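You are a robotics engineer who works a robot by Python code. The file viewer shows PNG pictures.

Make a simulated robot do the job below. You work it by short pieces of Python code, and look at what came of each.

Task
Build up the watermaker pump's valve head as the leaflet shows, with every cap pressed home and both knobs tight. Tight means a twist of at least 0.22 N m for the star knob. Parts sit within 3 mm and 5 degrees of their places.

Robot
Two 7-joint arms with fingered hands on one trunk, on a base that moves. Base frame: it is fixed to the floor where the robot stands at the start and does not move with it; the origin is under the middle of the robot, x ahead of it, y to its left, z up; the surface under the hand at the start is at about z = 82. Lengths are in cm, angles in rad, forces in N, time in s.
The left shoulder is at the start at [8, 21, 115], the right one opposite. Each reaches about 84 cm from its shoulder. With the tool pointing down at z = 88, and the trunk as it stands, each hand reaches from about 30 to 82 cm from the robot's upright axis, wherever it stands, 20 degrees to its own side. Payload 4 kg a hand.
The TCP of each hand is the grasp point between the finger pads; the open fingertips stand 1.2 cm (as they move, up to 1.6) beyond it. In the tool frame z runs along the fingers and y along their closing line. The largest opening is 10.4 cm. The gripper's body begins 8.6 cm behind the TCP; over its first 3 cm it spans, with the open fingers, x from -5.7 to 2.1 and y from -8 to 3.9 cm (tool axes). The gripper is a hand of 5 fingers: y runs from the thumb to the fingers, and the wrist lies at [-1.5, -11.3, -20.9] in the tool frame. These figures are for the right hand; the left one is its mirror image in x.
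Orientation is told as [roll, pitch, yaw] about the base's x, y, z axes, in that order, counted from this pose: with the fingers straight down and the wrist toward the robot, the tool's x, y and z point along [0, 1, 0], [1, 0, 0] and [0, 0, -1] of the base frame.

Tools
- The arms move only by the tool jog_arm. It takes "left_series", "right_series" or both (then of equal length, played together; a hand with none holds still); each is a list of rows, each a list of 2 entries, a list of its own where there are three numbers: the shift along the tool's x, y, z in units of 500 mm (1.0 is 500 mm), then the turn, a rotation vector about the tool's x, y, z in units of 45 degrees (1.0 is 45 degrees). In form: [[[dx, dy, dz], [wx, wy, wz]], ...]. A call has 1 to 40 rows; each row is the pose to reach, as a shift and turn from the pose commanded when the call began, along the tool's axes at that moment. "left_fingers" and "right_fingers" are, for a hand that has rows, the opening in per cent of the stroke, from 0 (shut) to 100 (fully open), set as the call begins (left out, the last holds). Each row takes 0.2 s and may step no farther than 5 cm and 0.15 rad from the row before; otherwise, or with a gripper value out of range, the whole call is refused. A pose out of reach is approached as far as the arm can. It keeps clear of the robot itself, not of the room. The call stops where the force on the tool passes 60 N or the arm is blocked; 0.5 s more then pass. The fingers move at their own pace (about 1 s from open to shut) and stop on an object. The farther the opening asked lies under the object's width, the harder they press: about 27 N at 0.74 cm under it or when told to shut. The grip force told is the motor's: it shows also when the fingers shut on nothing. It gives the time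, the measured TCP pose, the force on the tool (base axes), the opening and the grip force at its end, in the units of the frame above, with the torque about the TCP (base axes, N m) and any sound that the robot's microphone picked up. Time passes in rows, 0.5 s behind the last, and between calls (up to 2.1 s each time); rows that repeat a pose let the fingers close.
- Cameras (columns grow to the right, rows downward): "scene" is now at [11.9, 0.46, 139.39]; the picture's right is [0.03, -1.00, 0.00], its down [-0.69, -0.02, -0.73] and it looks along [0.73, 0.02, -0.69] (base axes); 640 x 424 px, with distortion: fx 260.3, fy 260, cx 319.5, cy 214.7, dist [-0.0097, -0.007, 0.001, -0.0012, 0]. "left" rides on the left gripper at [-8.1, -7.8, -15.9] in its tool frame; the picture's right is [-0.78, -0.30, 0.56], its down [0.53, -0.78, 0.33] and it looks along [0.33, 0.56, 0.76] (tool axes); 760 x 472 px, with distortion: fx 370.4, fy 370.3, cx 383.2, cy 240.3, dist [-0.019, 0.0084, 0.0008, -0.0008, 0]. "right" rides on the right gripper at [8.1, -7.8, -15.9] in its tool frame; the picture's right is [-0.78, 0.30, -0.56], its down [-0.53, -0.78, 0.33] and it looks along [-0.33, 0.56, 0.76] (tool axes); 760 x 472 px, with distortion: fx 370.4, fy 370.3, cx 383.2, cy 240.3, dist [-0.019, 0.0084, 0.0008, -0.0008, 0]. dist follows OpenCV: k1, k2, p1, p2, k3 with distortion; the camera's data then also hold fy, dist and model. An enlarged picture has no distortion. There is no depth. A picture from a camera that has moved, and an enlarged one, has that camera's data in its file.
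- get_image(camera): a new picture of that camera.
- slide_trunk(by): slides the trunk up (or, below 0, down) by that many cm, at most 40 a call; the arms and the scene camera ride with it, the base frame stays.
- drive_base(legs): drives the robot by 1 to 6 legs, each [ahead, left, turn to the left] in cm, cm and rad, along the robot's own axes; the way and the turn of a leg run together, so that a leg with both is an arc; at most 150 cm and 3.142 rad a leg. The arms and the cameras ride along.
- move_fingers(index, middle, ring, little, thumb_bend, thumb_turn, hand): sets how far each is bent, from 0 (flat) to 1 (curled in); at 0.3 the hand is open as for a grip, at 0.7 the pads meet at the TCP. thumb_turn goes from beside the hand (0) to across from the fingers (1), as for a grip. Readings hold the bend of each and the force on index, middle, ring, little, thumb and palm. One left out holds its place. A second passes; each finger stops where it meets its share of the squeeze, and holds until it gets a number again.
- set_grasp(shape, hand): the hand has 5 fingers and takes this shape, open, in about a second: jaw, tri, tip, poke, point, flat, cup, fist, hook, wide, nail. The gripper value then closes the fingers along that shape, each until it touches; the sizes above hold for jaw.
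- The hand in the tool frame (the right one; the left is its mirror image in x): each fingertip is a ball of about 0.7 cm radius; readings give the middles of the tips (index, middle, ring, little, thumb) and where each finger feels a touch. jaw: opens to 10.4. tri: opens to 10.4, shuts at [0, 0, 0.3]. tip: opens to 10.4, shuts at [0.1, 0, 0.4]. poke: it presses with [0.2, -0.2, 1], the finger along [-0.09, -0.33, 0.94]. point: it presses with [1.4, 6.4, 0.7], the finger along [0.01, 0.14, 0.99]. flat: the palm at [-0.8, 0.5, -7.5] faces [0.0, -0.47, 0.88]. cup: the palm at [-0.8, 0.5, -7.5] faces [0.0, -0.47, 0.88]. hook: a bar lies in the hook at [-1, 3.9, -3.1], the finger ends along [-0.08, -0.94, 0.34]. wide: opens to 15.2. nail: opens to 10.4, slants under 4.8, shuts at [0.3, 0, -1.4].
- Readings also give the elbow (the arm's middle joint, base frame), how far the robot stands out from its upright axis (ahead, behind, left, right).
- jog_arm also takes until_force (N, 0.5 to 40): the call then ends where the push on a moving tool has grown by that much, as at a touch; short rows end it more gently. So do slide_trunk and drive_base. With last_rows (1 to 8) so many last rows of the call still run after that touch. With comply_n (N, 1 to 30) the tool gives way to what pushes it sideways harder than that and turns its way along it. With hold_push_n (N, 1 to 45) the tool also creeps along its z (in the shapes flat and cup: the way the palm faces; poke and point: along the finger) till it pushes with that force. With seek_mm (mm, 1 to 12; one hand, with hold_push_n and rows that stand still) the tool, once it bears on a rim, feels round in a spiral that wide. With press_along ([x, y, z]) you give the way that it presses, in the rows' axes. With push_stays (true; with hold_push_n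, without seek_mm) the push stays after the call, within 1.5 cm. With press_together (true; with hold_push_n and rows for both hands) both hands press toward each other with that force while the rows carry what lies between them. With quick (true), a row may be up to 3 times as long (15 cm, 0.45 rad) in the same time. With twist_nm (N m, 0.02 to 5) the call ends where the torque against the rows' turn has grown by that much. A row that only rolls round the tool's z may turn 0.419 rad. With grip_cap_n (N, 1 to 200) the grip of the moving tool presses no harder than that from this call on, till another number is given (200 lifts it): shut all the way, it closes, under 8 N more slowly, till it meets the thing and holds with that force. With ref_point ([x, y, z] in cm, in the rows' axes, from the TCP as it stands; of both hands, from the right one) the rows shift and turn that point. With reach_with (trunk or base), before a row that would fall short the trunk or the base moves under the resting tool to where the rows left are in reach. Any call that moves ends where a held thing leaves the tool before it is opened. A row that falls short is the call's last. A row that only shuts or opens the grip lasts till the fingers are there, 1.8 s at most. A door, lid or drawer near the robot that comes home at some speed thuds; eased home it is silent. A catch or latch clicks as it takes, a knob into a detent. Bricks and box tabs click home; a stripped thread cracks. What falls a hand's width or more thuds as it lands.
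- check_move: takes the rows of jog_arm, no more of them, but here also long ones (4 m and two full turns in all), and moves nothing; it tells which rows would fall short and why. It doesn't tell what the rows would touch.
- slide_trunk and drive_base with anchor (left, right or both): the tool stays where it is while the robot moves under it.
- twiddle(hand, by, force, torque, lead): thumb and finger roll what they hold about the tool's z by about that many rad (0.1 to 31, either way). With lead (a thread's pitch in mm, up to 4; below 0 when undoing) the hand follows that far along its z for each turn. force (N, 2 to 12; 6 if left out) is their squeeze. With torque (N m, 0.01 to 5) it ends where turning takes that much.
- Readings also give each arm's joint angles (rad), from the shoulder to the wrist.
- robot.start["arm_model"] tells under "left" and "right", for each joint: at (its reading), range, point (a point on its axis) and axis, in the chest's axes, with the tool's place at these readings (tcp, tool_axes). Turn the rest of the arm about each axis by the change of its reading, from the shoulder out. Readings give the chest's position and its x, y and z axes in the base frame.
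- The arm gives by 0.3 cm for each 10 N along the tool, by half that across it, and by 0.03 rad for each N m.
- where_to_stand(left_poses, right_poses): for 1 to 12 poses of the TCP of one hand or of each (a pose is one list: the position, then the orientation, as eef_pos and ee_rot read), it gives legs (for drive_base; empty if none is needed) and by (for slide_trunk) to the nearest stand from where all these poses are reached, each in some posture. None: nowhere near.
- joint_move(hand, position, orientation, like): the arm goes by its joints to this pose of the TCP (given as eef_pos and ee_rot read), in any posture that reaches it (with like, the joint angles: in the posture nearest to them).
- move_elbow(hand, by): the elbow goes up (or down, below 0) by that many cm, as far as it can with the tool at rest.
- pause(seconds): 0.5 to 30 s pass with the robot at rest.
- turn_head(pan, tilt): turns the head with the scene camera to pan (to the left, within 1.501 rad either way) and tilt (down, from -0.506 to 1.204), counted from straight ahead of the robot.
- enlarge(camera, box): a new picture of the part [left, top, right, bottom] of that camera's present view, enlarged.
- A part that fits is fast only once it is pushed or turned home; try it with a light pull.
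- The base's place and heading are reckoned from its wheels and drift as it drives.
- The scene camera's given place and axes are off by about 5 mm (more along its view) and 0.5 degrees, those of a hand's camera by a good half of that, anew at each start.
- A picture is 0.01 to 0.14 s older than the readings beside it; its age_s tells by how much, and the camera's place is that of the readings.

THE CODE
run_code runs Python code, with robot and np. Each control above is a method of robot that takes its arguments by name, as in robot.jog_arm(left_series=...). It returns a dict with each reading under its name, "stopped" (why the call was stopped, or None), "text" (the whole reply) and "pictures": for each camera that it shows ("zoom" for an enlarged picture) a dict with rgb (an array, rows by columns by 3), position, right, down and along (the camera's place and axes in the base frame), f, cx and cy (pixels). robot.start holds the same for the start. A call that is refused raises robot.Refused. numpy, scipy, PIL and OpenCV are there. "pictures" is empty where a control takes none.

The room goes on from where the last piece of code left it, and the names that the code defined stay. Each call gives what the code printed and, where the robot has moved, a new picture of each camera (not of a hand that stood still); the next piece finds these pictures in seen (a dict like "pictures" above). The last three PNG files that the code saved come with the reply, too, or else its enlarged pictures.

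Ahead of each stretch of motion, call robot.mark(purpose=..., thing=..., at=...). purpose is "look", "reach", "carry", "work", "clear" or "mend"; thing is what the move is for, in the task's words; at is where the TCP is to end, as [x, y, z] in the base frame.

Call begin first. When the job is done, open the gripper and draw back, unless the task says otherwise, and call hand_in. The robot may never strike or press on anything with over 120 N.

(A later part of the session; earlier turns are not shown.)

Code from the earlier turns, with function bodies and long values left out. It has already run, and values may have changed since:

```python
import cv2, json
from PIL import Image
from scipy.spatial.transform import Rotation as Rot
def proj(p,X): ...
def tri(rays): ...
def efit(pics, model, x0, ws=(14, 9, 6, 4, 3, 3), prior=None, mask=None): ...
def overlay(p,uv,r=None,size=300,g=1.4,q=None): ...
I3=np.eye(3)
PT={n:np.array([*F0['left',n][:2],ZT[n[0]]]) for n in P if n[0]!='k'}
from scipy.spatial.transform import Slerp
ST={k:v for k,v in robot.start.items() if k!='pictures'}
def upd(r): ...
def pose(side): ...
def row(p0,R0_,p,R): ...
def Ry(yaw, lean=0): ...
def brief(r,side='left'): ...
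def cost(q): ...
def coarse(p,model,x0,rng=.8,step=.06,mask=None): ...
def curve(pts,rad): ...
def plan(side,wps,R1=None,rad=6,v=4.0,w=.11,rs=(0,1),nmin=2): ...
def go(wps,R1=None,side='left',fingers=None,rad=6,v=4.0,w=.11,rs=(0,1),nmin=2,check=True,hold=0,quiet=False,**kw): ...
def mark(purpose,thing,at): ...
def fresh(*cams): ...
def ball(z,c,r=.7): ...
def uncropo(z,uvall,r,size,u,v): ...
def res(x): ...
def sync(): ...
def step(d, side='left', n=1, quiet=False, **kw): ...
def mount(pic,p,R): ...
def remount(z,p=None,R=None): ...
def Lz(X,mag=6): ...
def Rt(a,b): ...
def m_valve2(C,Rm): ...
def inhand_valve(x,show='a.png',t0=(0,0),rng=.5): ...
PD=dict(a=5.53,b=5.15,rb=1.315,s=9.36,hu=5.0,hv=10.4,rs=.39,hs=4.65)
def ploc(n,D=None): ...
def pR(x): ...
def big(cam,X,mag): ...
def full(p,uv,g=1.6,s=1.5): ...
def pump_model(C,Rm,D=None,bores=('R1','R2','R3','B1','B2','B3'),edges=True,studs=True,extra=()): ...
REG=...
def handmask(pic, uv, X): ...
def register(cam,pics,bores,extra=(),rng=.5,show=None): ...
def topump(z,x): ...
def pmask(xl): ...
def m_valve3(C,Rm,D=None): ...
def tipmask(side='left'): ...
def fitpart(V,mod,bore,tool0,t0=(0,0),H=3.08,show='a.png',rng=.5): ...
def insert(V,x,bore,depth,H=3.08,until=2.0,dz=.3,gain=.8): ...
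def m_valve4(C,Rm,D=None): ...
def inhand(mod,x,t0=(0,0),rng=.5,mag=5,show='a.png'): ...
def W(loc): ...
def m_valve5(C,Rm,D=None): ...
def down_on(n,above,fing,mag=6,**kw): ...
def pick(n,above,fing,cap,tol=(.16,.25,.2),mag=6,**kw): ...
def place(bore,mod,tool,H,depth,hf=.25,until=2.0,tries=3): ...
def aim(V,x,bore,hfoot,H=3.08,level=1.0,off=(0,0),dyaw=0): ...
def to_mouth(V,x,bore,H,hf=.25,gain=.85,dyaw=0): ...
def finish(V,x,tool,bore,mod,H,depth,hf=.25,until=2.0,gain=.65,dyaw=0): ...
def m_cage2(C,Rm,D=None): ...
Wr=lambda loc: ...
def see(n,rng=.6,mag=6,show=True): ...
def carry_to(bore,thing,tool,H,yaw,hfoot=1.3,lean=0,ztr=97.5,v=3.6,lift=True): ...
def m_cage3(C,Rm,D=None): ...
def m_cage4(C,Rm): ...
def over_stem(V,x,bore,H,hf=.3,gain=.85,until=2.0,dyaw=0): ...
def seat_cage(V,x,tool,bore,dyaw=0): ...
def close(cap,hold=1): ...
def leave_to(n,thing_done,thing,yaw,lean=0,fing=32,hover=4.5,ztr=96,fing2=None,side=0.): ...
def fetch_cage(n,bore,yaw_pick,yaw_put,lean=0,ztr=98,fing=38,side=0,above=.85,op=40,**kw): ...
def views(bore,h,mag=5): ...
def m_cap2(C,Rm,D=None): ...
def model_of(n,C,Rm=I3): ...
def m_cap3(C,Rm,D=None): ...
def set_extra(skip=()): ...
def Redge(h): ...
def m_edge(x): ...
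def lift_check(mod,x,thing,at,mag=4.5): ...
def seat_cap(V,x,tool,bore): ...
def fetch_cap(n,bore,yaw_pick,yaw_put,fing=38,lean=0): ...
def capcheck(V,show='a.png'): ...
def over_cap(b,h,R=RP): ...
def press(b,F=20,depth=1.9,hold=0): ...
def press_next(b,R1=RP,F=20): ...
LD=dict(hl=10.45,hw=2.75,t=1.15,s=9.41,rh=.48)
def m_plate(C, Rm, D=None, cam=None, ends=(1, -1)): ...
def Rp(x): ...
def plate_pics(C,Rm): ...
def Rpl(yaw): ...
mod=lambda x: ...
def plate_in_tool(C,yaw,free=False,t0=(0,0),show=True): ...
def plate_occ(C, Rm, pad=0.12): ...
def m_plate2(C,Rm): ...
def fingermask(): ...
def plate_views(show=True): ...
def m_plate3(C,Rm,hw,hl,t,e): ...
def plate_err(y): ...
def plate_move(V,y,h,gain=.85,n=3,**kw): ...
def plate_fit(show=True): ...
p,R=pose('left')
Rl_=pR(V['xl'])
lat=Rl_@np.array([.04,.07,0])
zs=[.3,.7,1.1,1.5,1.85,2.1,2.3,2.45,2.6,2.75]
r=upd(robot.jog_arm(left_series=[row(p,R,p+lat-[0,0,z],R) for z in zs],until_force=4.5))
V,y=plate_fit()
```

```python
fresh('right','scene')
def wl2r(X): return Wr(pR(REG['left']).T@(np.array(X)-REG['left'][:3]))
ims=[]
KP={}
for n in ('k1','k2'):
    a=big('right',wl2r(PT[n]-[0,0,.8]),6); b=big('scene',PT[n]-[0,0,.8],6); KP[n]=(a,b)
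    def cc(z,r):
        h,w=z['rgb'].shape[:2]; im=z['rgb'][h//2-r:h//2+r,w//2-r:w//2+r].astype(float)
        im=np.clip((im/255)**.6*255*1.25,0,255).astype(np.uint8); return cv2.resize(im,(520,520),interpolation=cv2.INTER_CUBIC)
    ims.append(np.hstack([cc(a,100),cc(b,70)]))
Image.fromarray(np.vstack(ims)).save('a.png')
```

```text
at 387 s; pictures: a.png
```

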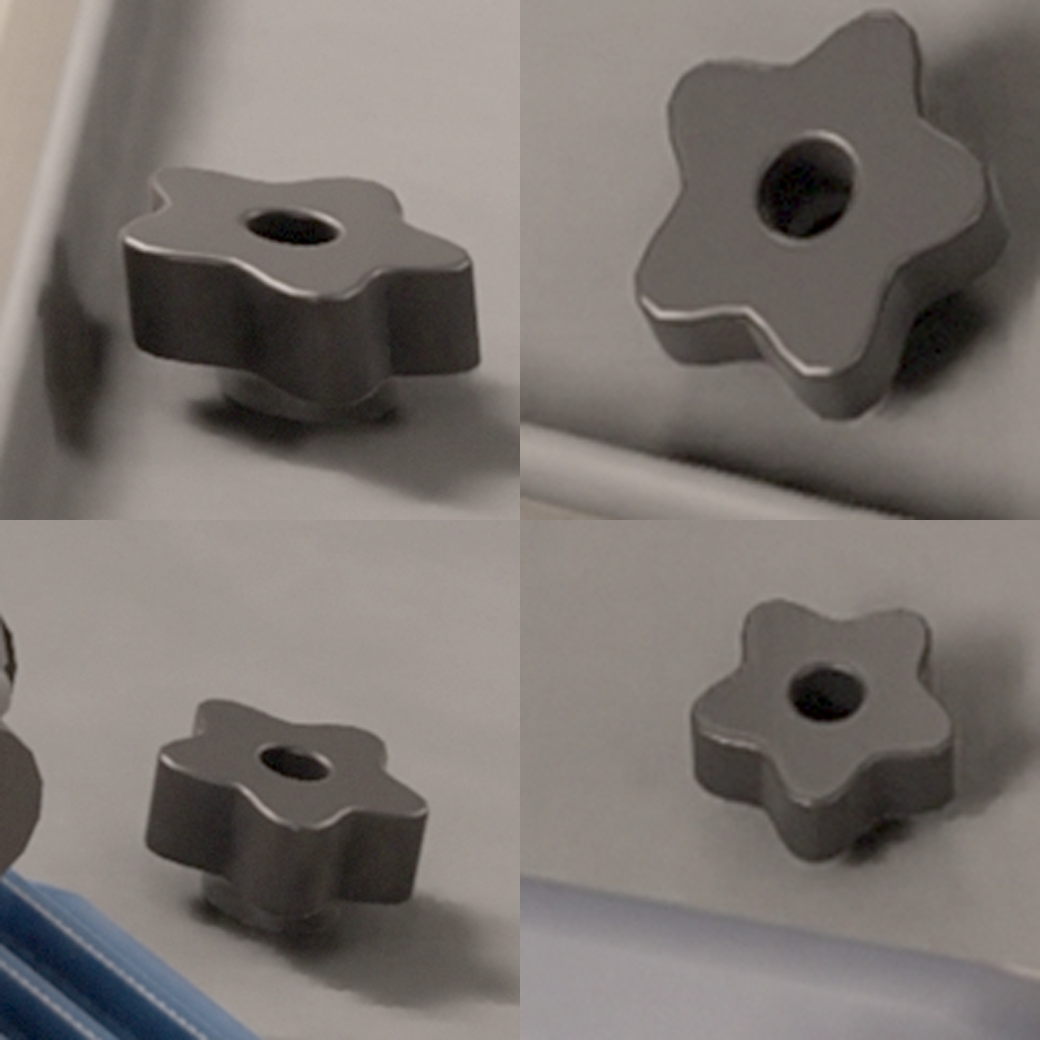

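```python
KD=dict(r0=1.55,a=.3,rh=.47,t=1.2,H=1.9,hub=.95)
def star_prims(D,z=-.02,n=60,sel=None):
    th=np.arange(n+1)*2*np.pi/n; rr=D['r0']+D['a']*np.cos(5*th); P=np.c_[rr*np.cos(th),rr*np.sin(th),np.full(n+1,z)]
    return [('l',tuple(P[i]+(P[i+1]-P[i])*.25),tuple(P[i]+(P[i+1]-P[i])*.75),2) for i in range(n) if sel is None or sel(P[i],P[i+1])]
def m_knob(C,Rm,D=None,cam=None,hub=False):
    D=D or KD; pr=star_prims(D)+[('c',-.01,D['rh'],'all')]
    if cam is not None:
        o=Rm.T@(np.array(cam)-np.array(C)); o=o[:2]/np.linalg.norm(o[:2])
        def sel(a,b):
            d=(b-a)[:2]; nrm=np.array([d[1],-d[0]]); nrm/=np.linalg.norm(nrm); m=(a+b)[:2]/2
            return nrm@o>.35 and m@o>.25
        pr+=star_prims(D,-D['t'],sel=sel)
    return [(pr,np.array(C),Rm)]
KX={}
for n in ('k1','k2'):
    a,b=KP[n]; best=[]
    for ph in np.radians(np.arange(0,72,9)):
        mod=lambda x:m_knob(x[:3],Rpl(ph))
        x0=coarse(b,mod,PT[n],1.0,.08)
        x,inf=efit([b],lambda x:m_knob([x[0],x[1],x0[2]],Rpl(x[2])),[x0[0],x0[1],ph],ws=(8,6,4,3))
        best.append((inf['inl'],-inf['med'],np.array([x[0],x[1],x0[2]]),x[2]))
    best.sort(key=lambda t:(-t[0],-t[1])); _,_,C,ph=best[0]
    y,inf=efit([b],lambda y:m_knob([y[0],y[1],C[2]],Rpl(y[2]),dict(KD,r0=y[3],a=y[4],rh=y[5],t=y[6]),cam=b['position']),[C[0],C[1],ph,1.55,.3,.47,1.2],ws=(8,6,4,3,2))
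    print(n,y[:2],C[2],np.degrees(y[2])%72,y[3:],inf['inl'],inf['n']); KX[n]=(np.array([y[0],y[1],C[2]]),y[2])
    ims=[overlay(b,inf['uv'][0],size=520,r=80,g=2.5)] if n=='k1' else ims+[overlay(b,inf['uv'][0],size=520,r=80,g=2.5)]
Image.fromarray(np.hstack(ims)).save('a.png')
```

```text
Traceback (most recent call last):
  File "code134", line 23, in <module>
    y,inf=efit([b],lambda y:m_knob([y[0],y[1],C[2]],Rpl(y[2]),dict(KD,r0=y[3],a=y[4],rh=y[5],t=y[6]),cam=b['position']),[C[0],C[1],ph,1.55,.3,.47,1.2],ws=(8,6,4,3,2))
          ~~~~^^^^^^^^^^^^^^^^^^^^^^^^^^^^^^^^^^^^^^^^^^^^^^^^^^^^^^^^^^^^^^^^^^^^^^^^^^^^^^^^^^^^^^^^^^^^^^^^^^^^^^^^^^^^^^^^^^^^^^^^^^^^^^^^^^^^^^^^^^^^^^^^^^^^^^^^
ValueError: operands could not be broadcast together with shapes (216,2) (210,2)
at 387 s; pictures: none, as the robot has not moved
```

```python
def near_idx(C,Rm,cam,n=60):
    o=Rm.T@(np.array(cam)-np.array(C)); o=o[:2]/np.linalg.norm(o[:2])
    th=np.arange(n+1)*2*np.pi/n; rr=KD['r0']+KD['a']*np.cos(5*th); P=np.c_[rr*np.cos(th),rr*np.sin(th)]; out=[]
    for i in range(n):
        d=P[i+1]-P[i]; nrm=np.array([d[1],-d[0]]); nrm/=np.linalg.norm(nrm); m=(P[i]+P[i+1])/2
        if nrm@o>.35 and m@o>.25: out.append(i)
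    return out
def m_knob(C,Rm,D=None,idx=()):
    D=D or KD; pr=star_prims(D)+[('c',-.01,D['rh'],'all')]
    if len(idx):
        low=star_prims(D,-D['t']); pr+=[low[i] for i in idx]
    return [(pr,np.array(C),Rm)]
KX={}
for n in ('k1','k2'):
    a,b=KP[n]; best=[]
    for ph in np.radians(np.arange(0,72,9)):
        mod=lambda x:m_knob(x[:3],Rpl(ph))
        x0=coarse(b,mod,PT[n],1.0,.08)
        x,inf=efit([b],lambda x:m_knob([x[0],x[1],x0[2]],Rpl(x[2])),[x0[0],x0[1],ph],ws=(8,6,4,3))
        best.append((inf['inl'],-inf['med'],np.array([x[0],x[1],x0[2]]),x[2]))
    best.sort(key=lambda t:(-t[0],-t[1])); _,_,C,ph=best[0]; idx=near_idx(C,Rpl(ph),b['position'])
    y,inf=efit([b],lambda y:m_knob([y[0],y[1],C[2]],Rpl(y[2]),dict(KD,r0=y[3],a=y[4],rh=y[5],t=y[6]),idx),[C[0],C[1],ph,1.55,.3,.47,1.2],ws=(8,6,4,3,2))
    print(n,y[:2],C[2],np.degrees(y[2])%72,y[3:],inf['inl'],inf['n']); KX[n]=(np.array([y[0],y[1],C[2]]),y[2])
    ims=[overlay(b,inf['uv'][0],size=520,r=80,g=2.5)] if n=='k1' else ims+[overlay(b,inf['uv'][0],size=520,r=80,g=2.5)]
Image.fromarray(np.hstack(ims)).save('a.png')
```

```text
k1 [54.965 14.274] 84.4 56.00934854713678 [1.485 0.271 0.458 1.264] 208 210
k2 [81.38   3.863] 84.4 32.90430396968737 [1.476 0.259 0.457 1.262] 209 212
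at 387 s; pictures: a.png
```

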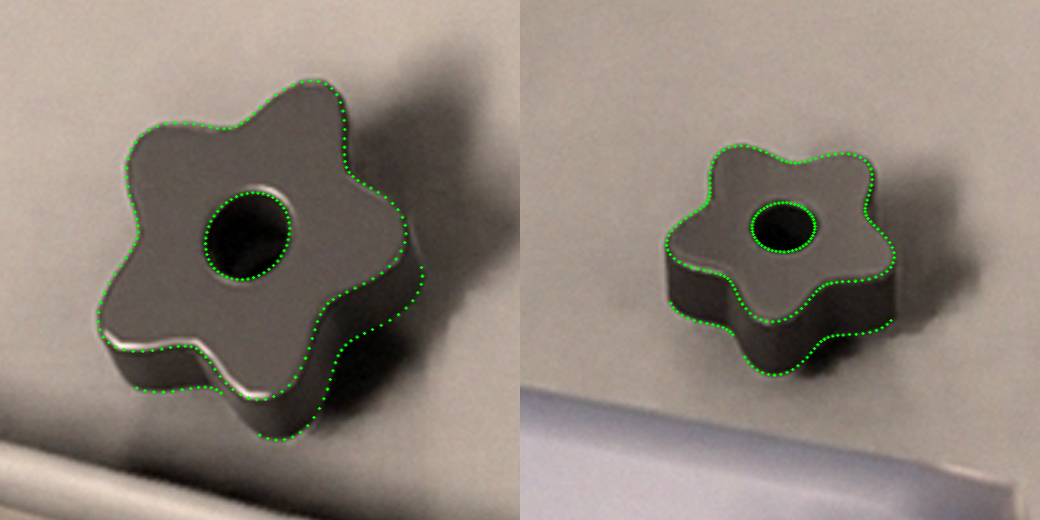

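```python
KD.update(r0=1.48,a=.265,rh=.458,t=1.26)
ims=[]
for n in ('k1','k2'):
    a,b=KP[n]; C,ph=KX[n]
    x0=coarse(a,lambda x:m_knob(x[:3],Rpl(ph)),wl2r(PT[n]),1.0,.05)
    idx=near_idx(x0,Rpl(ph),a['position'])
    x,inf=efit([a],lambda x:m_knob(x[:3],Rpl(x[3]),idx=idx),[*x0,ph],ws=(8,6,4,3,2))
    X,e=tri([(a['position'],(x[:3]-a['position'])/np.linalg.norm(x[:3]-a['position'])),(b['position'],(C-b['position'])/np.linalg.norm(C-b['position']))])
    print(n,'right only',x[:3],np.degrees(x[3])%72,inf['inl'],inf['n'],'tri',X,e)
    h,i2=efit([a],lambda h:[([('c',-h[0],h[1],'near'),('s',-h[0]+.05,-h[0]+.35,h[1])],x[:3],I3)],[1.95,.9],ws=(8,6,4,3,2)); print(' hub',h,i2['inl'],i2['n'])
    ims.append(overlay(a,np.vstack([inf['uv'][0],i2['uv'][0]]),size=520,r=95,g=2.5))
Image.fromarray(np.hstack(ims)).save('a.png')
```

```text
k1 right only [55.294 14.534 84.591] 56.03366809081172 193 216 tri [55.089 14.246 84.638] [0.19626070330724632, 0.1962607033072429]
 hub [2.022 0.869] 29 40
k2 right only [81.629  4.257 84.471] 32.751299835507865 179 216 tri [81.335  3.843 84.616] [0.10101383871133436, 0.10101383871133177]
 hub [2.084 0.875] 18 40
at 387 s; pictures: a.png
```

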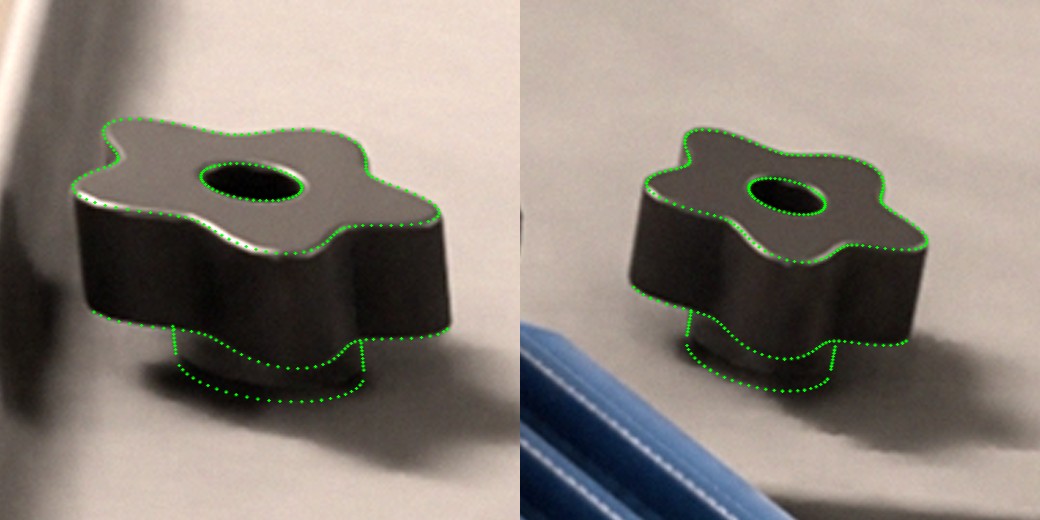

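```python
PT['k1']=np.array([55.3,14.45,84.65]); PT['k2']=np.array([81.7,4.1,84.65]); KPH={'k1':np.radians(56),'k2':np.radians(32.8)}
p,R=pose('left')
mark('clear','plate',p+[0,0,3])
rows=[row(p,R,p+[0,0,z],R) for z in (0,.15,1.2,3.0)]
r=upd(robot.jog_arm(left_series=rows,left_fingers=70.)); brief(r)
assert not r['stopped']
p,R=pose('left'); mark('reach','star knob',PT['k2']); hv=PT['k2']+[0,0,4.0]
r=go([[p[0],p[1],96.5],[hv[0],hv[1],95],hv],Ry(32.8-72),rad=8,fingers=42,rs=(.08,.95))
def see_knob(C,ph,free=False,t0=(0,0),rng=.6,mag=5,show='a.png',zfix=None):
    fresh('left'); z=Lz(C-[0,0,.5],mag); tm=tipmask()
    x0=coarse(z,lambda x:m_knob(x[:3],Rt(*t0)@Rpl(ph)),C,rng,.04,mask=tm)
    idx=near_idx(x0,Rpl(ph),z['position'])
    x,inf=efit([z],lambda x:m_knob(x[:3],Rt(*t0)@Rpl(x[3]),idx=idx),[*x0,ph],ws=(14,10,8,6,4,3,3),mask=tm); x=np.array([*x,*t0])
    if free: x,inf=efit([z],lambda x:m_knob(x[:3],Rp(x),idx=idx),x,ws=(10,8,6,4,3,3),mask=tm)
    if zfix is not None:
        o=np.array(z['position']); x[:3]=o+(x[:3]-o)*(zfix-o[2])/(x[2]-o[2])
    p,R=pose('left'); tool=R.T@(x[:3]-p); lob=R.T@Rp(x)[:,0]
    print('knob',x[:3],np.degrees(x[3:]),inf['inl'],'/',inf['n'],'%.2f'%inf['med'],'tool',tool,'lobe off tool y %.1f'%((np.degrees(np.arctan2(lob[0],lob[1]))+36)%72-36))
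    if show: Image.fromarray(overlay(z,inf['uv'][0],size=600,r=230,g=1.6)).save(show)
    return x,tool
xk,tk=see_knob(PT['k2'],KPH['k2'])
```

```text
t 389.5 stopped None | eef_pos [62.82, -17.97, 94.39] ee_rot [-0.003, -0.02, 0.269] wrist_force [-0.2, -0.5, -0.1] wrist_torque [0.01, -0.02, -0.02] width 7.43 grasp_force 0.1 finger forces [0.0, 0.1, 0.1, 0.1, 0.1, 0.0]
    left joints allow a turn about the tool's z of: [3.491, -1.222]
t 392.8 stopped None | eef_pos [81.8, 4.32, 88.6] ee_rot [-0.006, 0.001, -0.685] wrist_force [-0.7, 0.1, -0.4] wrist_torque [0.01, -0.01, 0.01] width 4.3 grasp_force 0.0 finger forces [0.0, 0.0, 0.0, 0.0, 0.0, 0.0]
    left joints allow a turn about the tool's z of: [1.396, -2.443]
knob [81.739  4.173 84.65 ] [32.096  0.     0.   ] 174 / 212 0.64 tool [-0.129  0.05   3.951] lobe off tool y -0.7
at 393 s; pictures: scene, left, a.png
```

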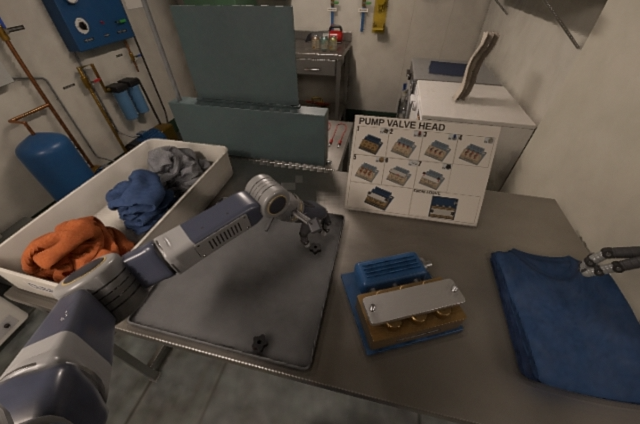

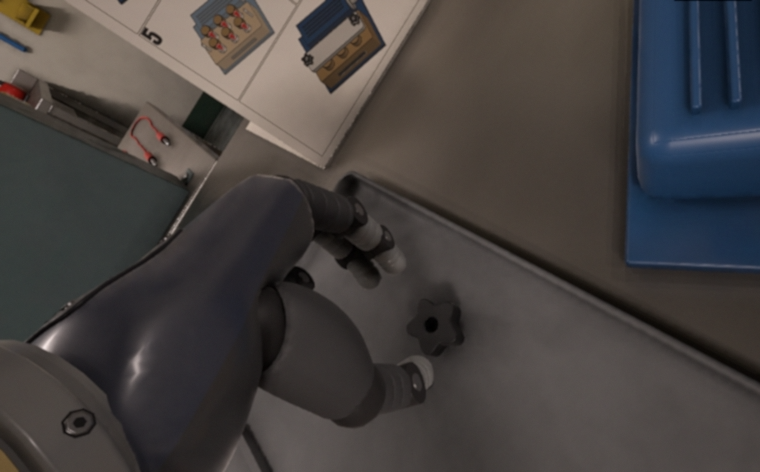

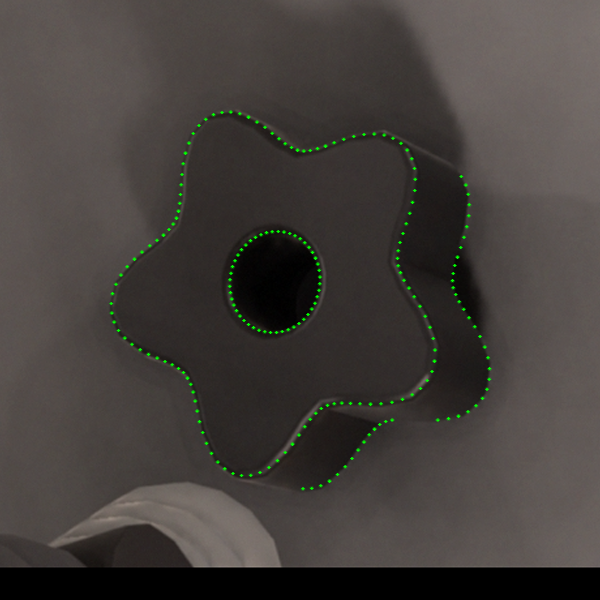

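```python
p,R=pose('left'); TK=np.array([0.0,0.03,-0.35]); R1=Ry(np.degrees(xk[3])-72)
r=go([xk[:3]-R1@TK],R1,fingers=38,v=1.6)
xk,tk=see_knob(xk[:3],xk[3],rng=.4)
print(ST['left_fingertips'])
```

```text
t 394.1 stopped None | eef_pos [81.78, 4.13, 84.19] ee_rot [0.001, -0.003, -0.693] wrist_force [-0.9, -0.7, 0.2] wrist_torque [0.0, 0.0, 0.01] width 3.85 grasp_force 0.1 finger forces [0.1, 0.0, 0.1, 0.0, 0.0, 0.1]
    left joints allow a turn about the tool's z of: [1.396, -2.269]
knob [81.741  4.074 84.479] [31.861  0.     0.   ] 152 / 212 0.73 tool [-0.068  0.006 -0.289] lobe off tool y -0.4
[[-0.9, 2.75, 0.44], [0.86, 2.66, 0.38], [2.45, -0.72, -5.52], [3.66, -0.88, -6.16], [-0.01, -2.79, 0.34]]
at 394 s; pictures: scene, left, a.png
```

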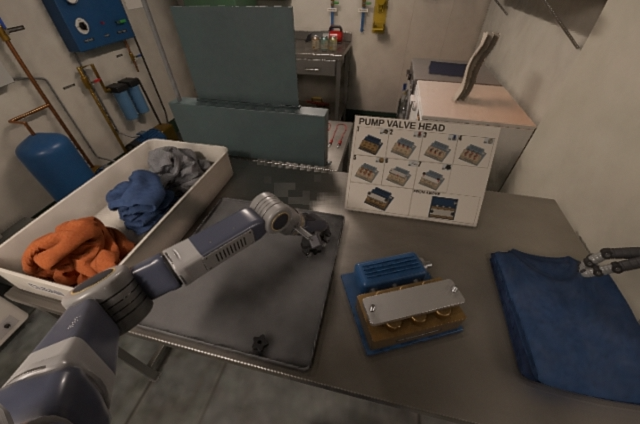

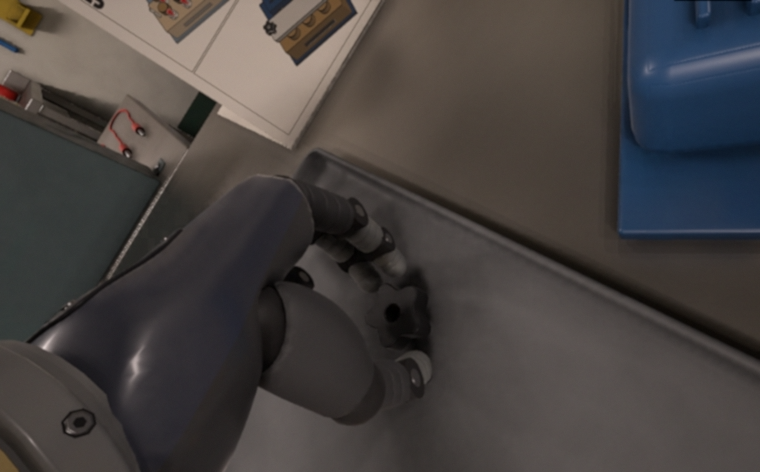

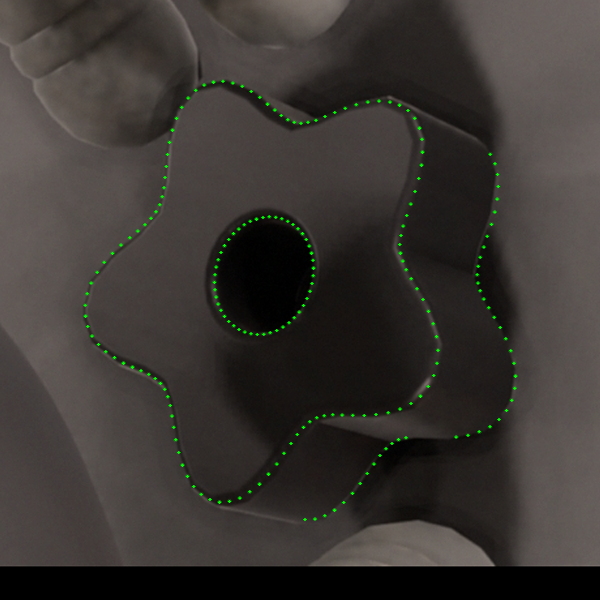

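```python
r=close(8,hold=1)
xk,tk=see_knob(xk[:3],xk[3],rng=.4,free=True)
```

```text
t 395.8 stopped None | eef_pos [81.77, 4.13, 84.19] ee_rot [0.002, -0.003, -0.691] wrist_force [-0.8, 0.4, -0.2] wrist_torque [0.02, 0.02, -0.02] width 2.37 grasp_force 7.7 finger forces [3.6, 4.1, 0.1, 0.0, 7.4, 0.0]
    left joints allow a turn about the tool's z of: [1.396, -2.269]
[[-0.83, 1.74, 0.44], [0.79, 1.84, 0.36], [0.06, -2.08, 0.33]] [[-0.51, 1.4, 0.43], [0.51, 1.39, 0.34], None, None, [0.02, -1.61, 0.31]]
knob [81.56   4.209 84.505] [33.358  2.039  0.19 ] 136 / 210 0.69 tool [-0.072 -0.211 -0.316] lobe off tool y 0.9
at 396 s; pictures: scene, left, a.png
```

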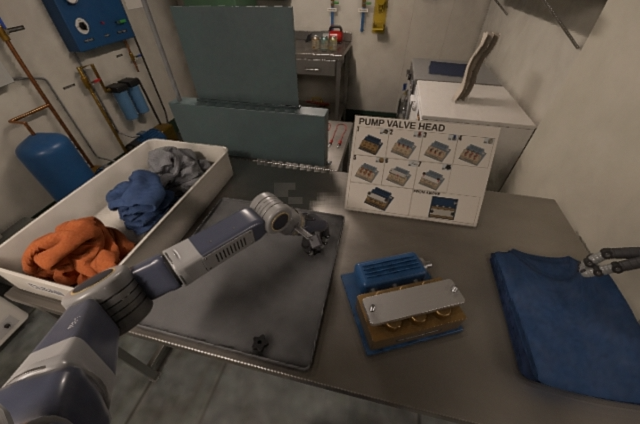

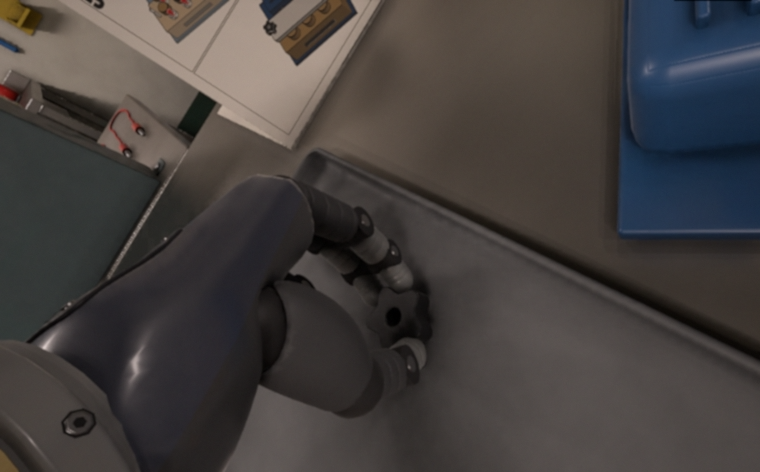

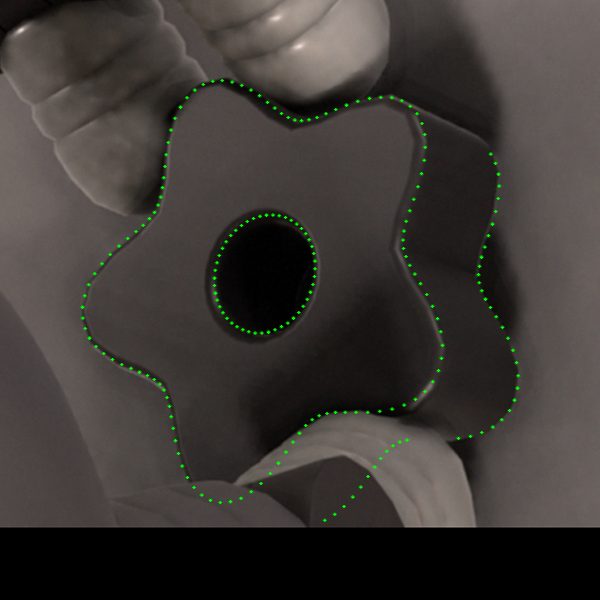

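```python
fresh('right')
r_=big('right',Wr([0,0,2.]),2.6); rv=big('right',Wr(ploc('S2')+[0,0,2.5]),6); rv1=big('right',Wr(ploc('S1')+[-1,0,2.5]),6)
hu,hv_=PD['hu'],PD['hv']
BLK=[('l',(-hu,-hv_+.7,0),(-hu,hv_-.7,0),50),('l',(-hu+.7,-hv_,0),(hu-.7,-hv_,0),30)]
def m_top(C,Rm,pl=(0,0,3.07,0),hs=PD['hs'],rs=.39,studs=('S1','S2')):
    out=[(BLK,np.array(C),Rm)]+m_plate3(np.array(C)+Rm@np.array(pl[:3]),Rm@Rpl(pl[3]),LD['hw'],LD['hl'],LD['t'],LD['hl']-LD['s'])[:1]
    for s in studs: out.append(([('s',pl[2]+.25,hs-.2,rs),('c',hs,rs-.09,'far')],np.array(C)+Rm@ploc(s),Rm))
    return out
xp=REG['right'].copy(); xp[:4]=[62.757,-17.835,88.27,np.radians(15.42)]
y,inf=efit([r_,rv,rv1],lambda y:m_top(y[:3],pR([*y[:4],*xp[4:]]),y[4:8],y[8],y[9]),[*xp[:4],0,0,3.07,0,4.68,.39],ws=(10,8,6,4,3,3))
print(y[:3],np.degrees(y[3]),y[4:7],np.degrees(y[7]),y[8:],inf['inl'],inf['n'],inf['med'])
Image.fromarray(np.vstack([full(rv,inf['uv'][1],s=1.2,g=1.4),full(rv1,inf['uv'][2],s=1.2,g=1.4)])).save('c.png')
Image.fromarray(rv['rgb'][60:300,260:560]).resize((1200,960),Image.LANCZOS).save('b.png')
p,R=pose('left')
for s in ('S2','S1'):
    c0_=W(ploc(s)+[0,0,5.5])
    for y0 in (20,45,60):
        seq=[(p+[0,0,12],R),(c0_+[0,0,3],Ry(y0)),(c0_,Ry(y0))]+[(c0_,Ry(y0-k*20)) for k in range(1,16)]
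        t=robot.check_move(left_series=[row(p,R,a,b) for a,b in seq[:3]]+[row(p,R,a,b) for a,b in seq[3:]])['text']; print(s,y0,t[:260].replace('\n',' | '))
```

```text
[ 62.721 -17.906  88.321] 15.380576795944481 [0.089 0.255 2.919] 0.1220388187452628 [4.818 0.363] 703 1170 0.20734130716637963
S2 20 left hand would fall short: row 11, 12, 13, 14, 15, 16, 17, 18 (row 11: joint 4 at its end (1 is at the shoulder); short by 0.1 cm and 0.105 rad; no clear posture reaches the last pose from here; it does with the base 0.0 cm ahead and -20.0 to the left; it doe
S2 45 left hand would fall short: row 2, 3, 13, 14, 15, 16, 17, 18 (row 2: joint 4 at its end (1 is at the shoulder); short by 0.7 cm and 0.035 rad; no clear posture reaches the last pose from here; it does with the base 0.0 cm ahead and -20.0 to the left; with reac
S2 60 left hand would fall short: row 2, 3, 4, 13, 14, 15, 16, 17, 18 (row 2: joint 4 at its end (1 is at the shoulder); short by 3.0 cm and 0.14 rad; no clear posture reaches the last pose from here; it does with the base 0.0 cm ahead and -20.0 to the left; with re
S1 20 left hand would fall short: row 15, 16, 17 (row 15: the arm would meet the robot's body; short by 0.1 cm and 0.768 rad; another posture of the arm reaches the last pose; with reach_with the robot looks for a place from which the rows are in reach) | left fingert
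S1 45 left hand would fall short: row 17, 18 (row 17: the arm would meet the robot's body; short by 0.0 cm and 0.524 rad; another posture of the arm reaches the last pose; with reach_with the robot looks for a place from which the rows are in reach) | left fingertips 
S1 60 left hand would fall short: row 17, 18 (row 17: the arm would meet the robot's body; short by 0.1 cm and 0.768 rad; another posture of the arm reaches the last pose; with reach_with the robot looks for a place from which the rows are in reach) | left fingertips
at 396 s; pictures: scene, c.png, b.png
```

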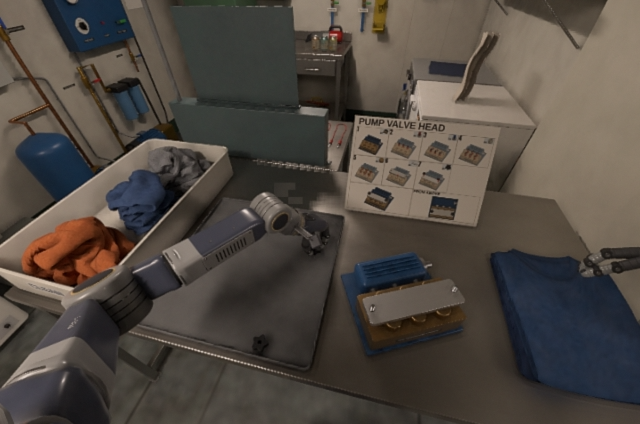

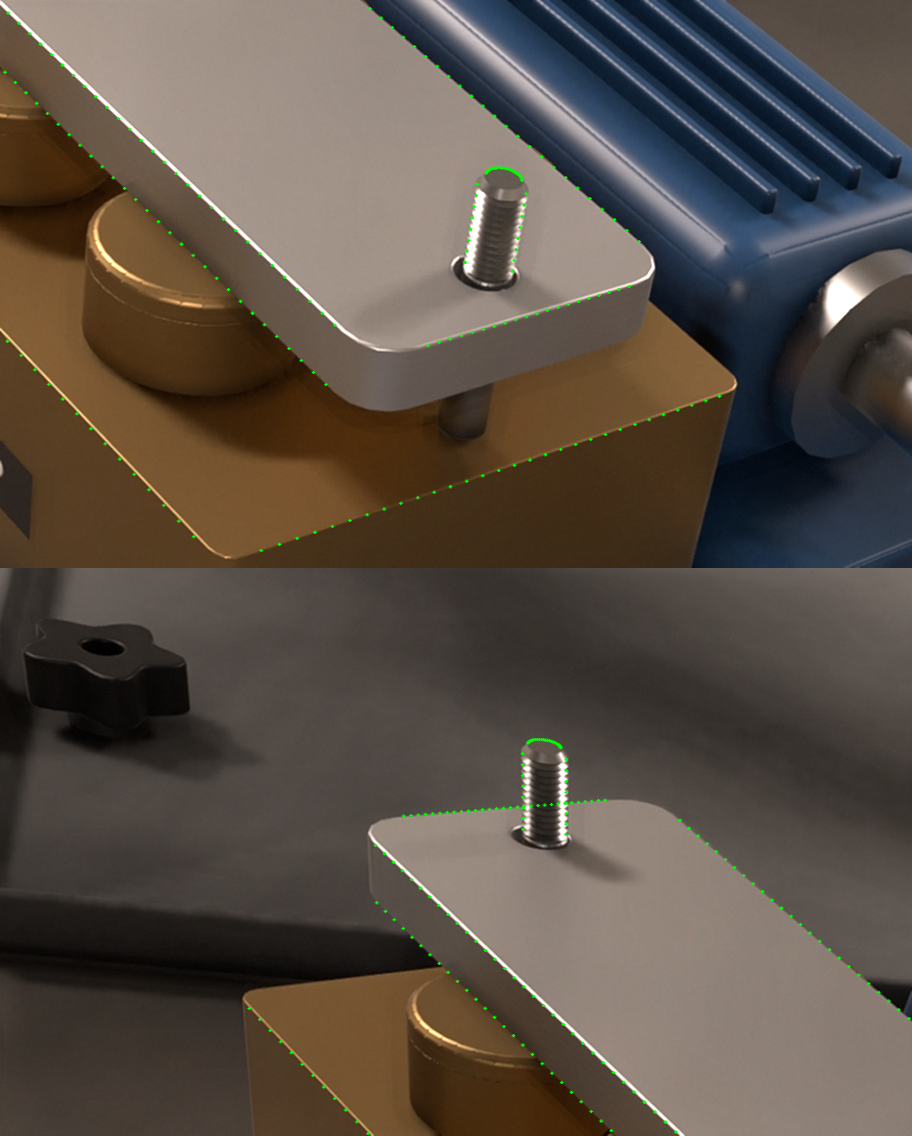

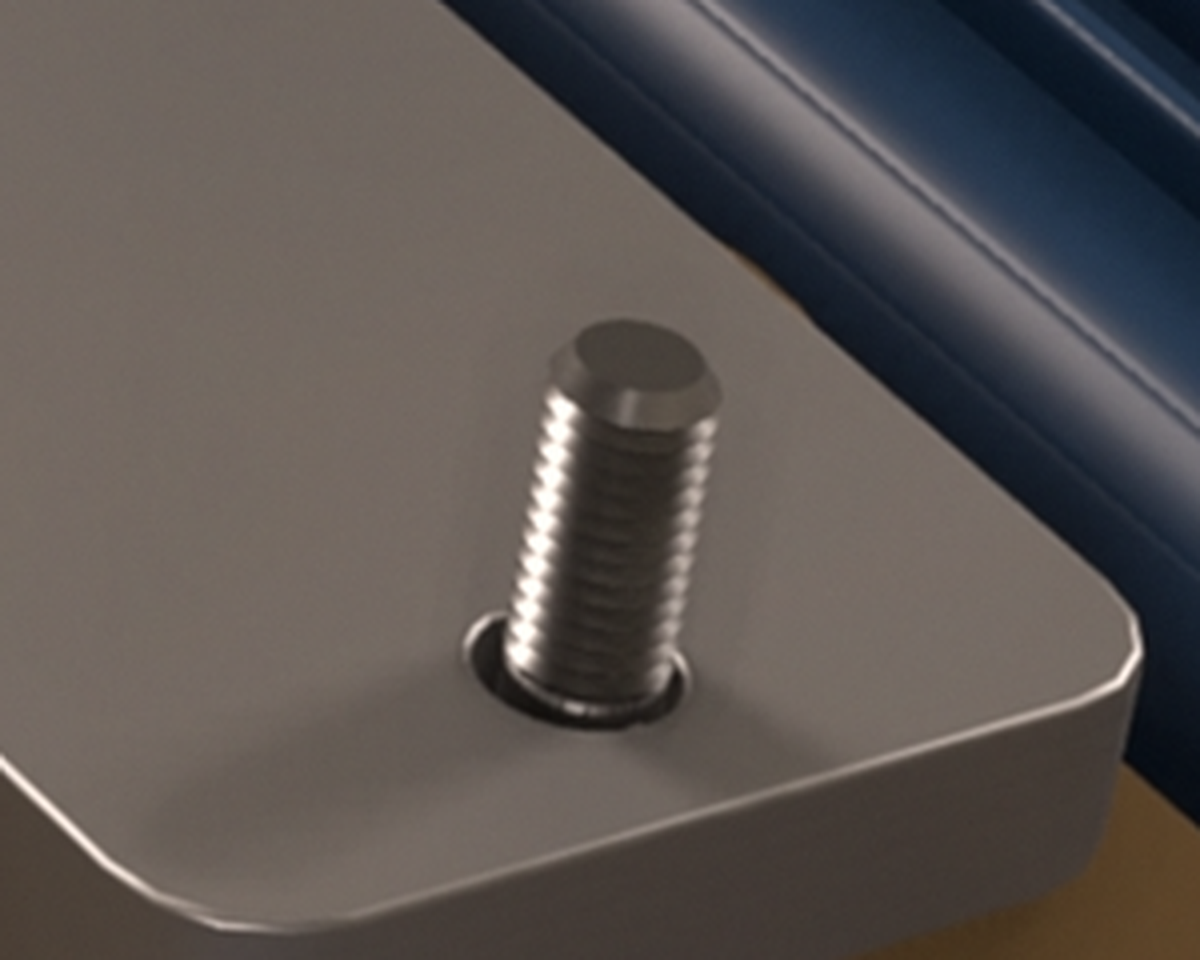

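```python
KD.update(H=2.05,hub=.87)
p,R=pose('left'); TK=np.array([-.04,-.2,-.3]); R1=Ry(28)
tg=W(ploc('S2')+[0,0,4.75+1.9+KD['H']])-R1@TK
mark('carry','star knob',tg-[0,0,2.2])
mid=p+(tg-p)*.35
r=go([[p[0],p[1],90],[mid[0],mid[1],97.8],[tg[0],tg[1],97.8],tg],R1,rad=6,v=3.4,rs=(.1,.9))
print([r['left_fingertips'][i] for i in (0,1,4)],r.get('left_touch'))
fresh('left','right')
a=Lz(W(ploc('S2')+[0,0,5]),2.5); b=big('right',Wr(ploc('S2')+[0,0,5.5]),6)
Image.fromarray(np.vstack([a['rgb'],b['rgb']])).save('a.png')
```

```text
t 400.3 stopped None | eef_pos [65.44, -26.98, 96.67] ee_rot [0.004, -0.004, 0.475] wrist_force [-0.4, 0.1, -0.8] wrist_torque [-0.02, -0.03, 0.03] width 2.17 grasp_force 7.8 finger forces [4.2, 4.6, 0.1, 0.0, 7.8, 0.1]
    left joints allow a turn about the tool's z of: [2.793, -0.175]
[[-0.83, 1.74, 0.44], [0.79, 1.84, 0.36], [-0.09, -2.1, 0.41]] [[-0.54, 1.41, 0.37], [0.47, 1.4, 0.35], None, None, [0.04, -1.51, 0.29]]
at 400 s; pictures: scene, left, a.png
```

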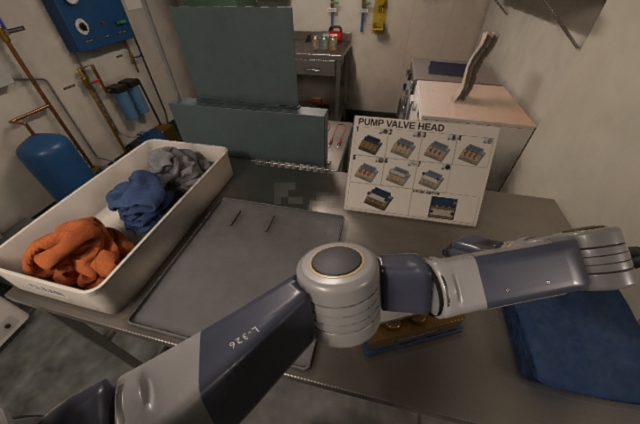

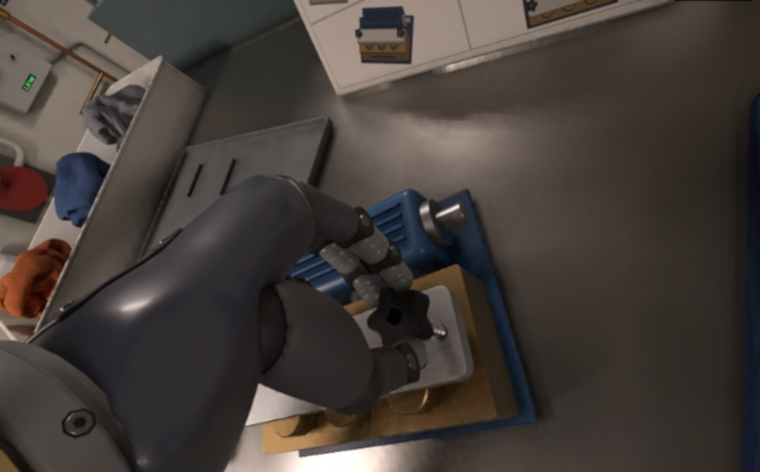

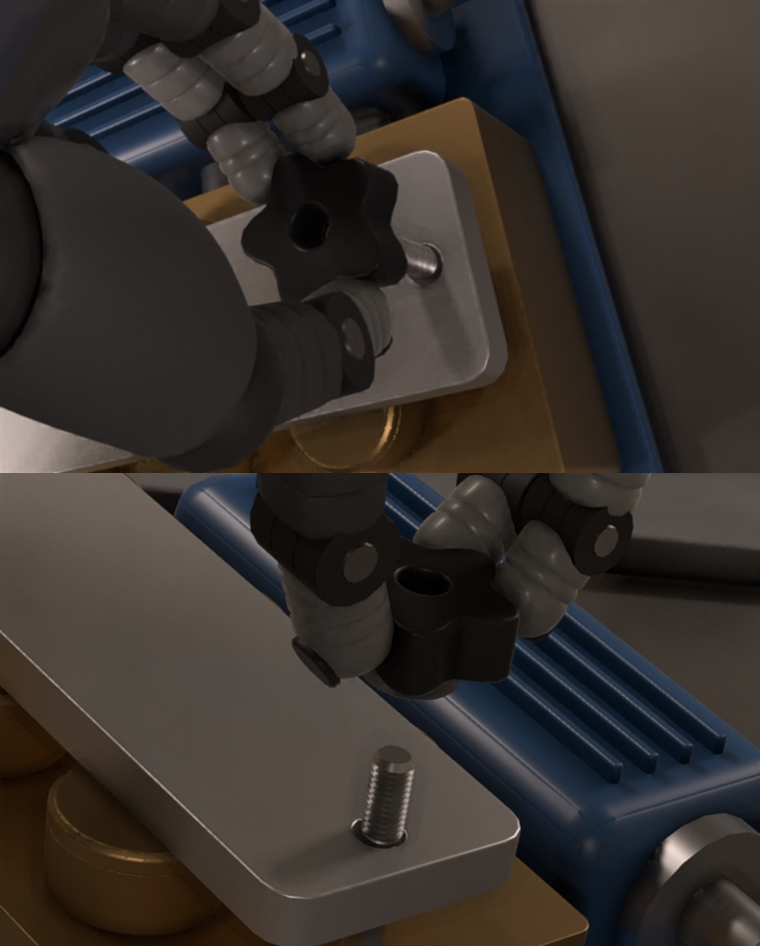

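```python
HP=3.07
def m_pl(C,Rm,cam):
    hl,hw,t=LD['hl'],LD['hw'],LD['t']; ch=.05; C=np.array(C)+Rm@[0,0,HP]
    o=Rm.T@(np.array(cam)-C); pr=[]
    for sg in (1,-1):
        near=sg*o[0]>hw+.5
        pr.append(('l',(sg*(hw-ch/2),-hl+1,-ch/2),(sg*(hw-ch/2),hl-1,-ch/2),90) if near else ('l',(sg*hw,-hl+1,-ch),(sg*hw,hl-1,-ch),90))
        if sg*o[0]>hw+2.5: pr.append(('l',(sg*hw,-hl+1,-t+ch),(sg*hw,hl-1,-t+ch),90))
        near=sg*o[1]>hl+.5
        pr.append(('l',(-hw+1,sg*(hl-ch/2),-ch/2),(hw-1,sg*(hl-ch/2),-ch/2),30) if near else ('l',(-hw+1,sg*hl,-ch),(hw-1,sg*hl,-ch),30))
        if sg*o[1]>hl+2.5: pr.append(('l',(-hw+1,sg*hl,-t+ch),(hw-1,sg*hl,-t+ch),30))
    return pr
def balls_mask(balls):
    def m(pic,uv,X):
        o=np.array(pic['position']); d=X-o; L=np.linalg.norm(d,axis=1); d=d/L[:,None]; ok=np.ones(len(X),bool)
        for c,r in balls:
            t=(c-o)@d.T; dist=np.linalg.norm(c-o-d*t[:,None],axis=1); ok&=~((dist<r)&(t<L+.3))
        return ok
    return m
PREG={'left':REG['left'].copy(),'right':np.array([62.757,-17.835,88.27,np.radians(15.42),*REG['right'][4:]])}
STUD={'S1':np.array([0,9.406,4.75]),'S2':np.array([0,-9.406,4.75])}
def knob_views(s,ktop=None,fitstud=False):
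    fresh('left','right'); p,R=pose('left')
    kt=p+R@TK if ktop is None else ktop; h=kt[2]-REG['left'][2]
    l=Lz(W(ploc(s)*[1,.75,1]+[-.5,0,HP]),2.2); lv=Lz(W(ploc(s)+[0,0,(h+HP)/2]),4.5)
    r_=big('right',Wr([0,0,3]),2.6); rv=big('right',Wr(ploc(s)+[0,0,(h+HP)/2-.3]),6)
    fm=fingermask(); km=balls_mask([(kt-[0,0,.3],1.9),(kt-[0,0,1.],1.9),(kt-[0,0,1.7],1.1)]); sm=balls_mask([(W(ploc(q)+[0,0,z]),.5) for q in ('S1','S2') for z in (3.4,3.9,4.4,4.7)]+[(W(ploc(q)+[0,0,z]),1.9) for q in KNOBBED for z in (4.0,4.8)])
    out={}
    for cam,pics in (('left',[l,lv]),('right',[r_,rv])):
        xp=PREG[cam]; pr=m_pl(xp[:3],pR(xp),pics[0]['position'])
        mod=lambda x:[(pr,x[:3]+pR([*x[:4],*xp[4:]])@[0,0,HP],pR([*x[:4],*xp[4:]]))]
        T=(lambda X:X) if cam=='left' else (lambda X:(X-xp[:3])@pR(xp)@pR(REG['left']).T+REG['left'][:3])
        def mk(pic,uv,X):
            pp=dict(position=T(np.array(pic['position']))); Xw=T(X); ok=fm(pp,uv,Xw)&km(pp,uv,Xw)&sm(pp,uv,Xw)
            return ok&handmask(pic,uv,X) if cam=='left' else ok
        x0=coarse(pics[0],mod,xp[:4].copy(),.45,.04,mask=mk)
        x,inf=efit(pics,mod,x0,ws=(10,8,6,4,3,2.5,2.5),mask=mk); x=np.array([*x,*xp[4:]])
        print(cam,'reg',x[:3],'%.2f'%np.degrees(x[3]),inf['inl'],'%.2f'%inf['med']); out[cam]=(x,inf)
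    xl,xr_=out['left'][0],out['right'][0]; PREG['right']=xr_
    V=dict(xl=xl,xr=xr_,l=topump(l,xl),lv=topump(lv,xl),r=topump(r_,xr_),rv=topump(rv,xr_),il=out['left'][1],ir=out['right'][1])
    Rl_=pR(xl)
    def wrap(m): return lambda pic,uv,X: m(dict(position=Rl_@pic['position']+xl[:3]),uv,X@Rl_.T+xl[:3])
    V['km']=wrap(km); V['tm']=wrap(tipmask()); V['fm']=wrap(fm); V['kt']=Rl_.T@(kt-xl[:3])
    if fitstud:
        mod=lambda x:[([('s',HP+.15,x[2]-.2,.375),('c',x[2],.29,'far')],np.array([x[0],x[1],0]),I3)]
        x,inf=efit([V['lv'],V['rv']],mod,STUD[s],ws=(12,10,8,6,4,3),mask=lambda pic,uv,X:V['km'](pic,uv,X)&V['tm'](pic,uv,X))
        print('stud',x,inf['inl'],inf['n'],'%.2f'%inf['med']); V['stud']=x; V['is']=inf
    return V
def knob_fit(V,s,ph=None,t0=(0,0),show='a.png',X0=None):
    p,R=pose('left'); Rl_=pR(V['xl'])
    if ph is None: d=Rl_.T@R[:,1]; ph=np.arctan2(d[1],d[0])
    X0=V['kt'] if X0 is None else X0
    a=coarse(V['lv'],lambda x:m_knob(x[:3],Rt(*t0)@Rpl(ph)),X0,.4,.03,mask=V['tm'])
    b=coarse(V['rv'],lambda x:m_knob(x[:3],Rt(*t0)@Rpl(ph)),a,.5,.03,mask=V['tm'])
    X1,e=tri([(V[k]['position'],(c-V[k]['position'])/np.linalg.norm(c-V[k]['position'])) for k,c in (('lv',a),('rv',b))])
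    if e[0]>.1 or np.linalg.norm(X1-a)>.7: print('views disagree',a,b,e); X1=a
    idx=sorted(set(near_idx(X1,Rpl(ph),V['lv']['position']))&set(near_idx(X1,Rpl(ph),V['rv']['position'])))
    x,inf=efit([V['lv'],V['rv']],lambda x:m_knob(x[:3],Rp(x),idx=idx),[*X1,ph,*t0],ws=(12,10,8,6,4,3,3),mask=V['tm'])
    foot=x[:3]+Rp(x)@[0,0,-KD['H']]-STUD[s]; tool=R.T@(Rl_@x[:3]+V['xl'][:3]-p)
    print('top',x[:3]-STUD[s],'foot',foot,'ph %.1f'%np.degrees(x[3]),'tilt',np.degrees(x[4:]),inf['inl'],'/',inf['n'],'%.2f'%inf['med'],'tool',tool)
    if show:
        th=np.linspace(0,2*np.pi,40); hub=x[:3]+(np.c_[KD['hub']*np.cos(th),KD['hub']*np.sin(th),np.full(40,-KD['H'])])@Rp(x).T
        st=np.vstack([STUD[s]+np.c_[.29*np.cos(th),.29*np.sin(th),0*th][::2]])
        ims=[]
        for i,k in enumerate(('lv','rv')):
            uv=np.vstack([inf['uv'][i],proj(V[k],st),proj(V[k],hub[::2]),(V['il'] if i==0 else V['ir'])['uv'][1]]); ims.append(full(V[k],uv,s=1.25,g=1.6))
        Image.fromarray(np.vstack(ims)).save(show)
    return x,foot,tool
KNOBBED=[]
V=knob_views('S2',fitstud=True); STUD['S2']=V['stud']
xk,foot,tool=knob_fit(V,'S2')
```

```text
left reg [ 62.798 -17.797  88.258] 15.48 171 0.23
right reg [ 62.712 -17.681  88.217] 15.56 499 0.22
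stud [-0.259 -9.811  5.082] 27 80 0.06
top [0.271 0.333 3.329] foot [0.349 0.28  1.282] ph 11.4 tilt [-1.473 -2.198] 228 / 424 0.73 tool [ 0.062 -0.062  0.034]
at 400 s; pictures: a.png
```

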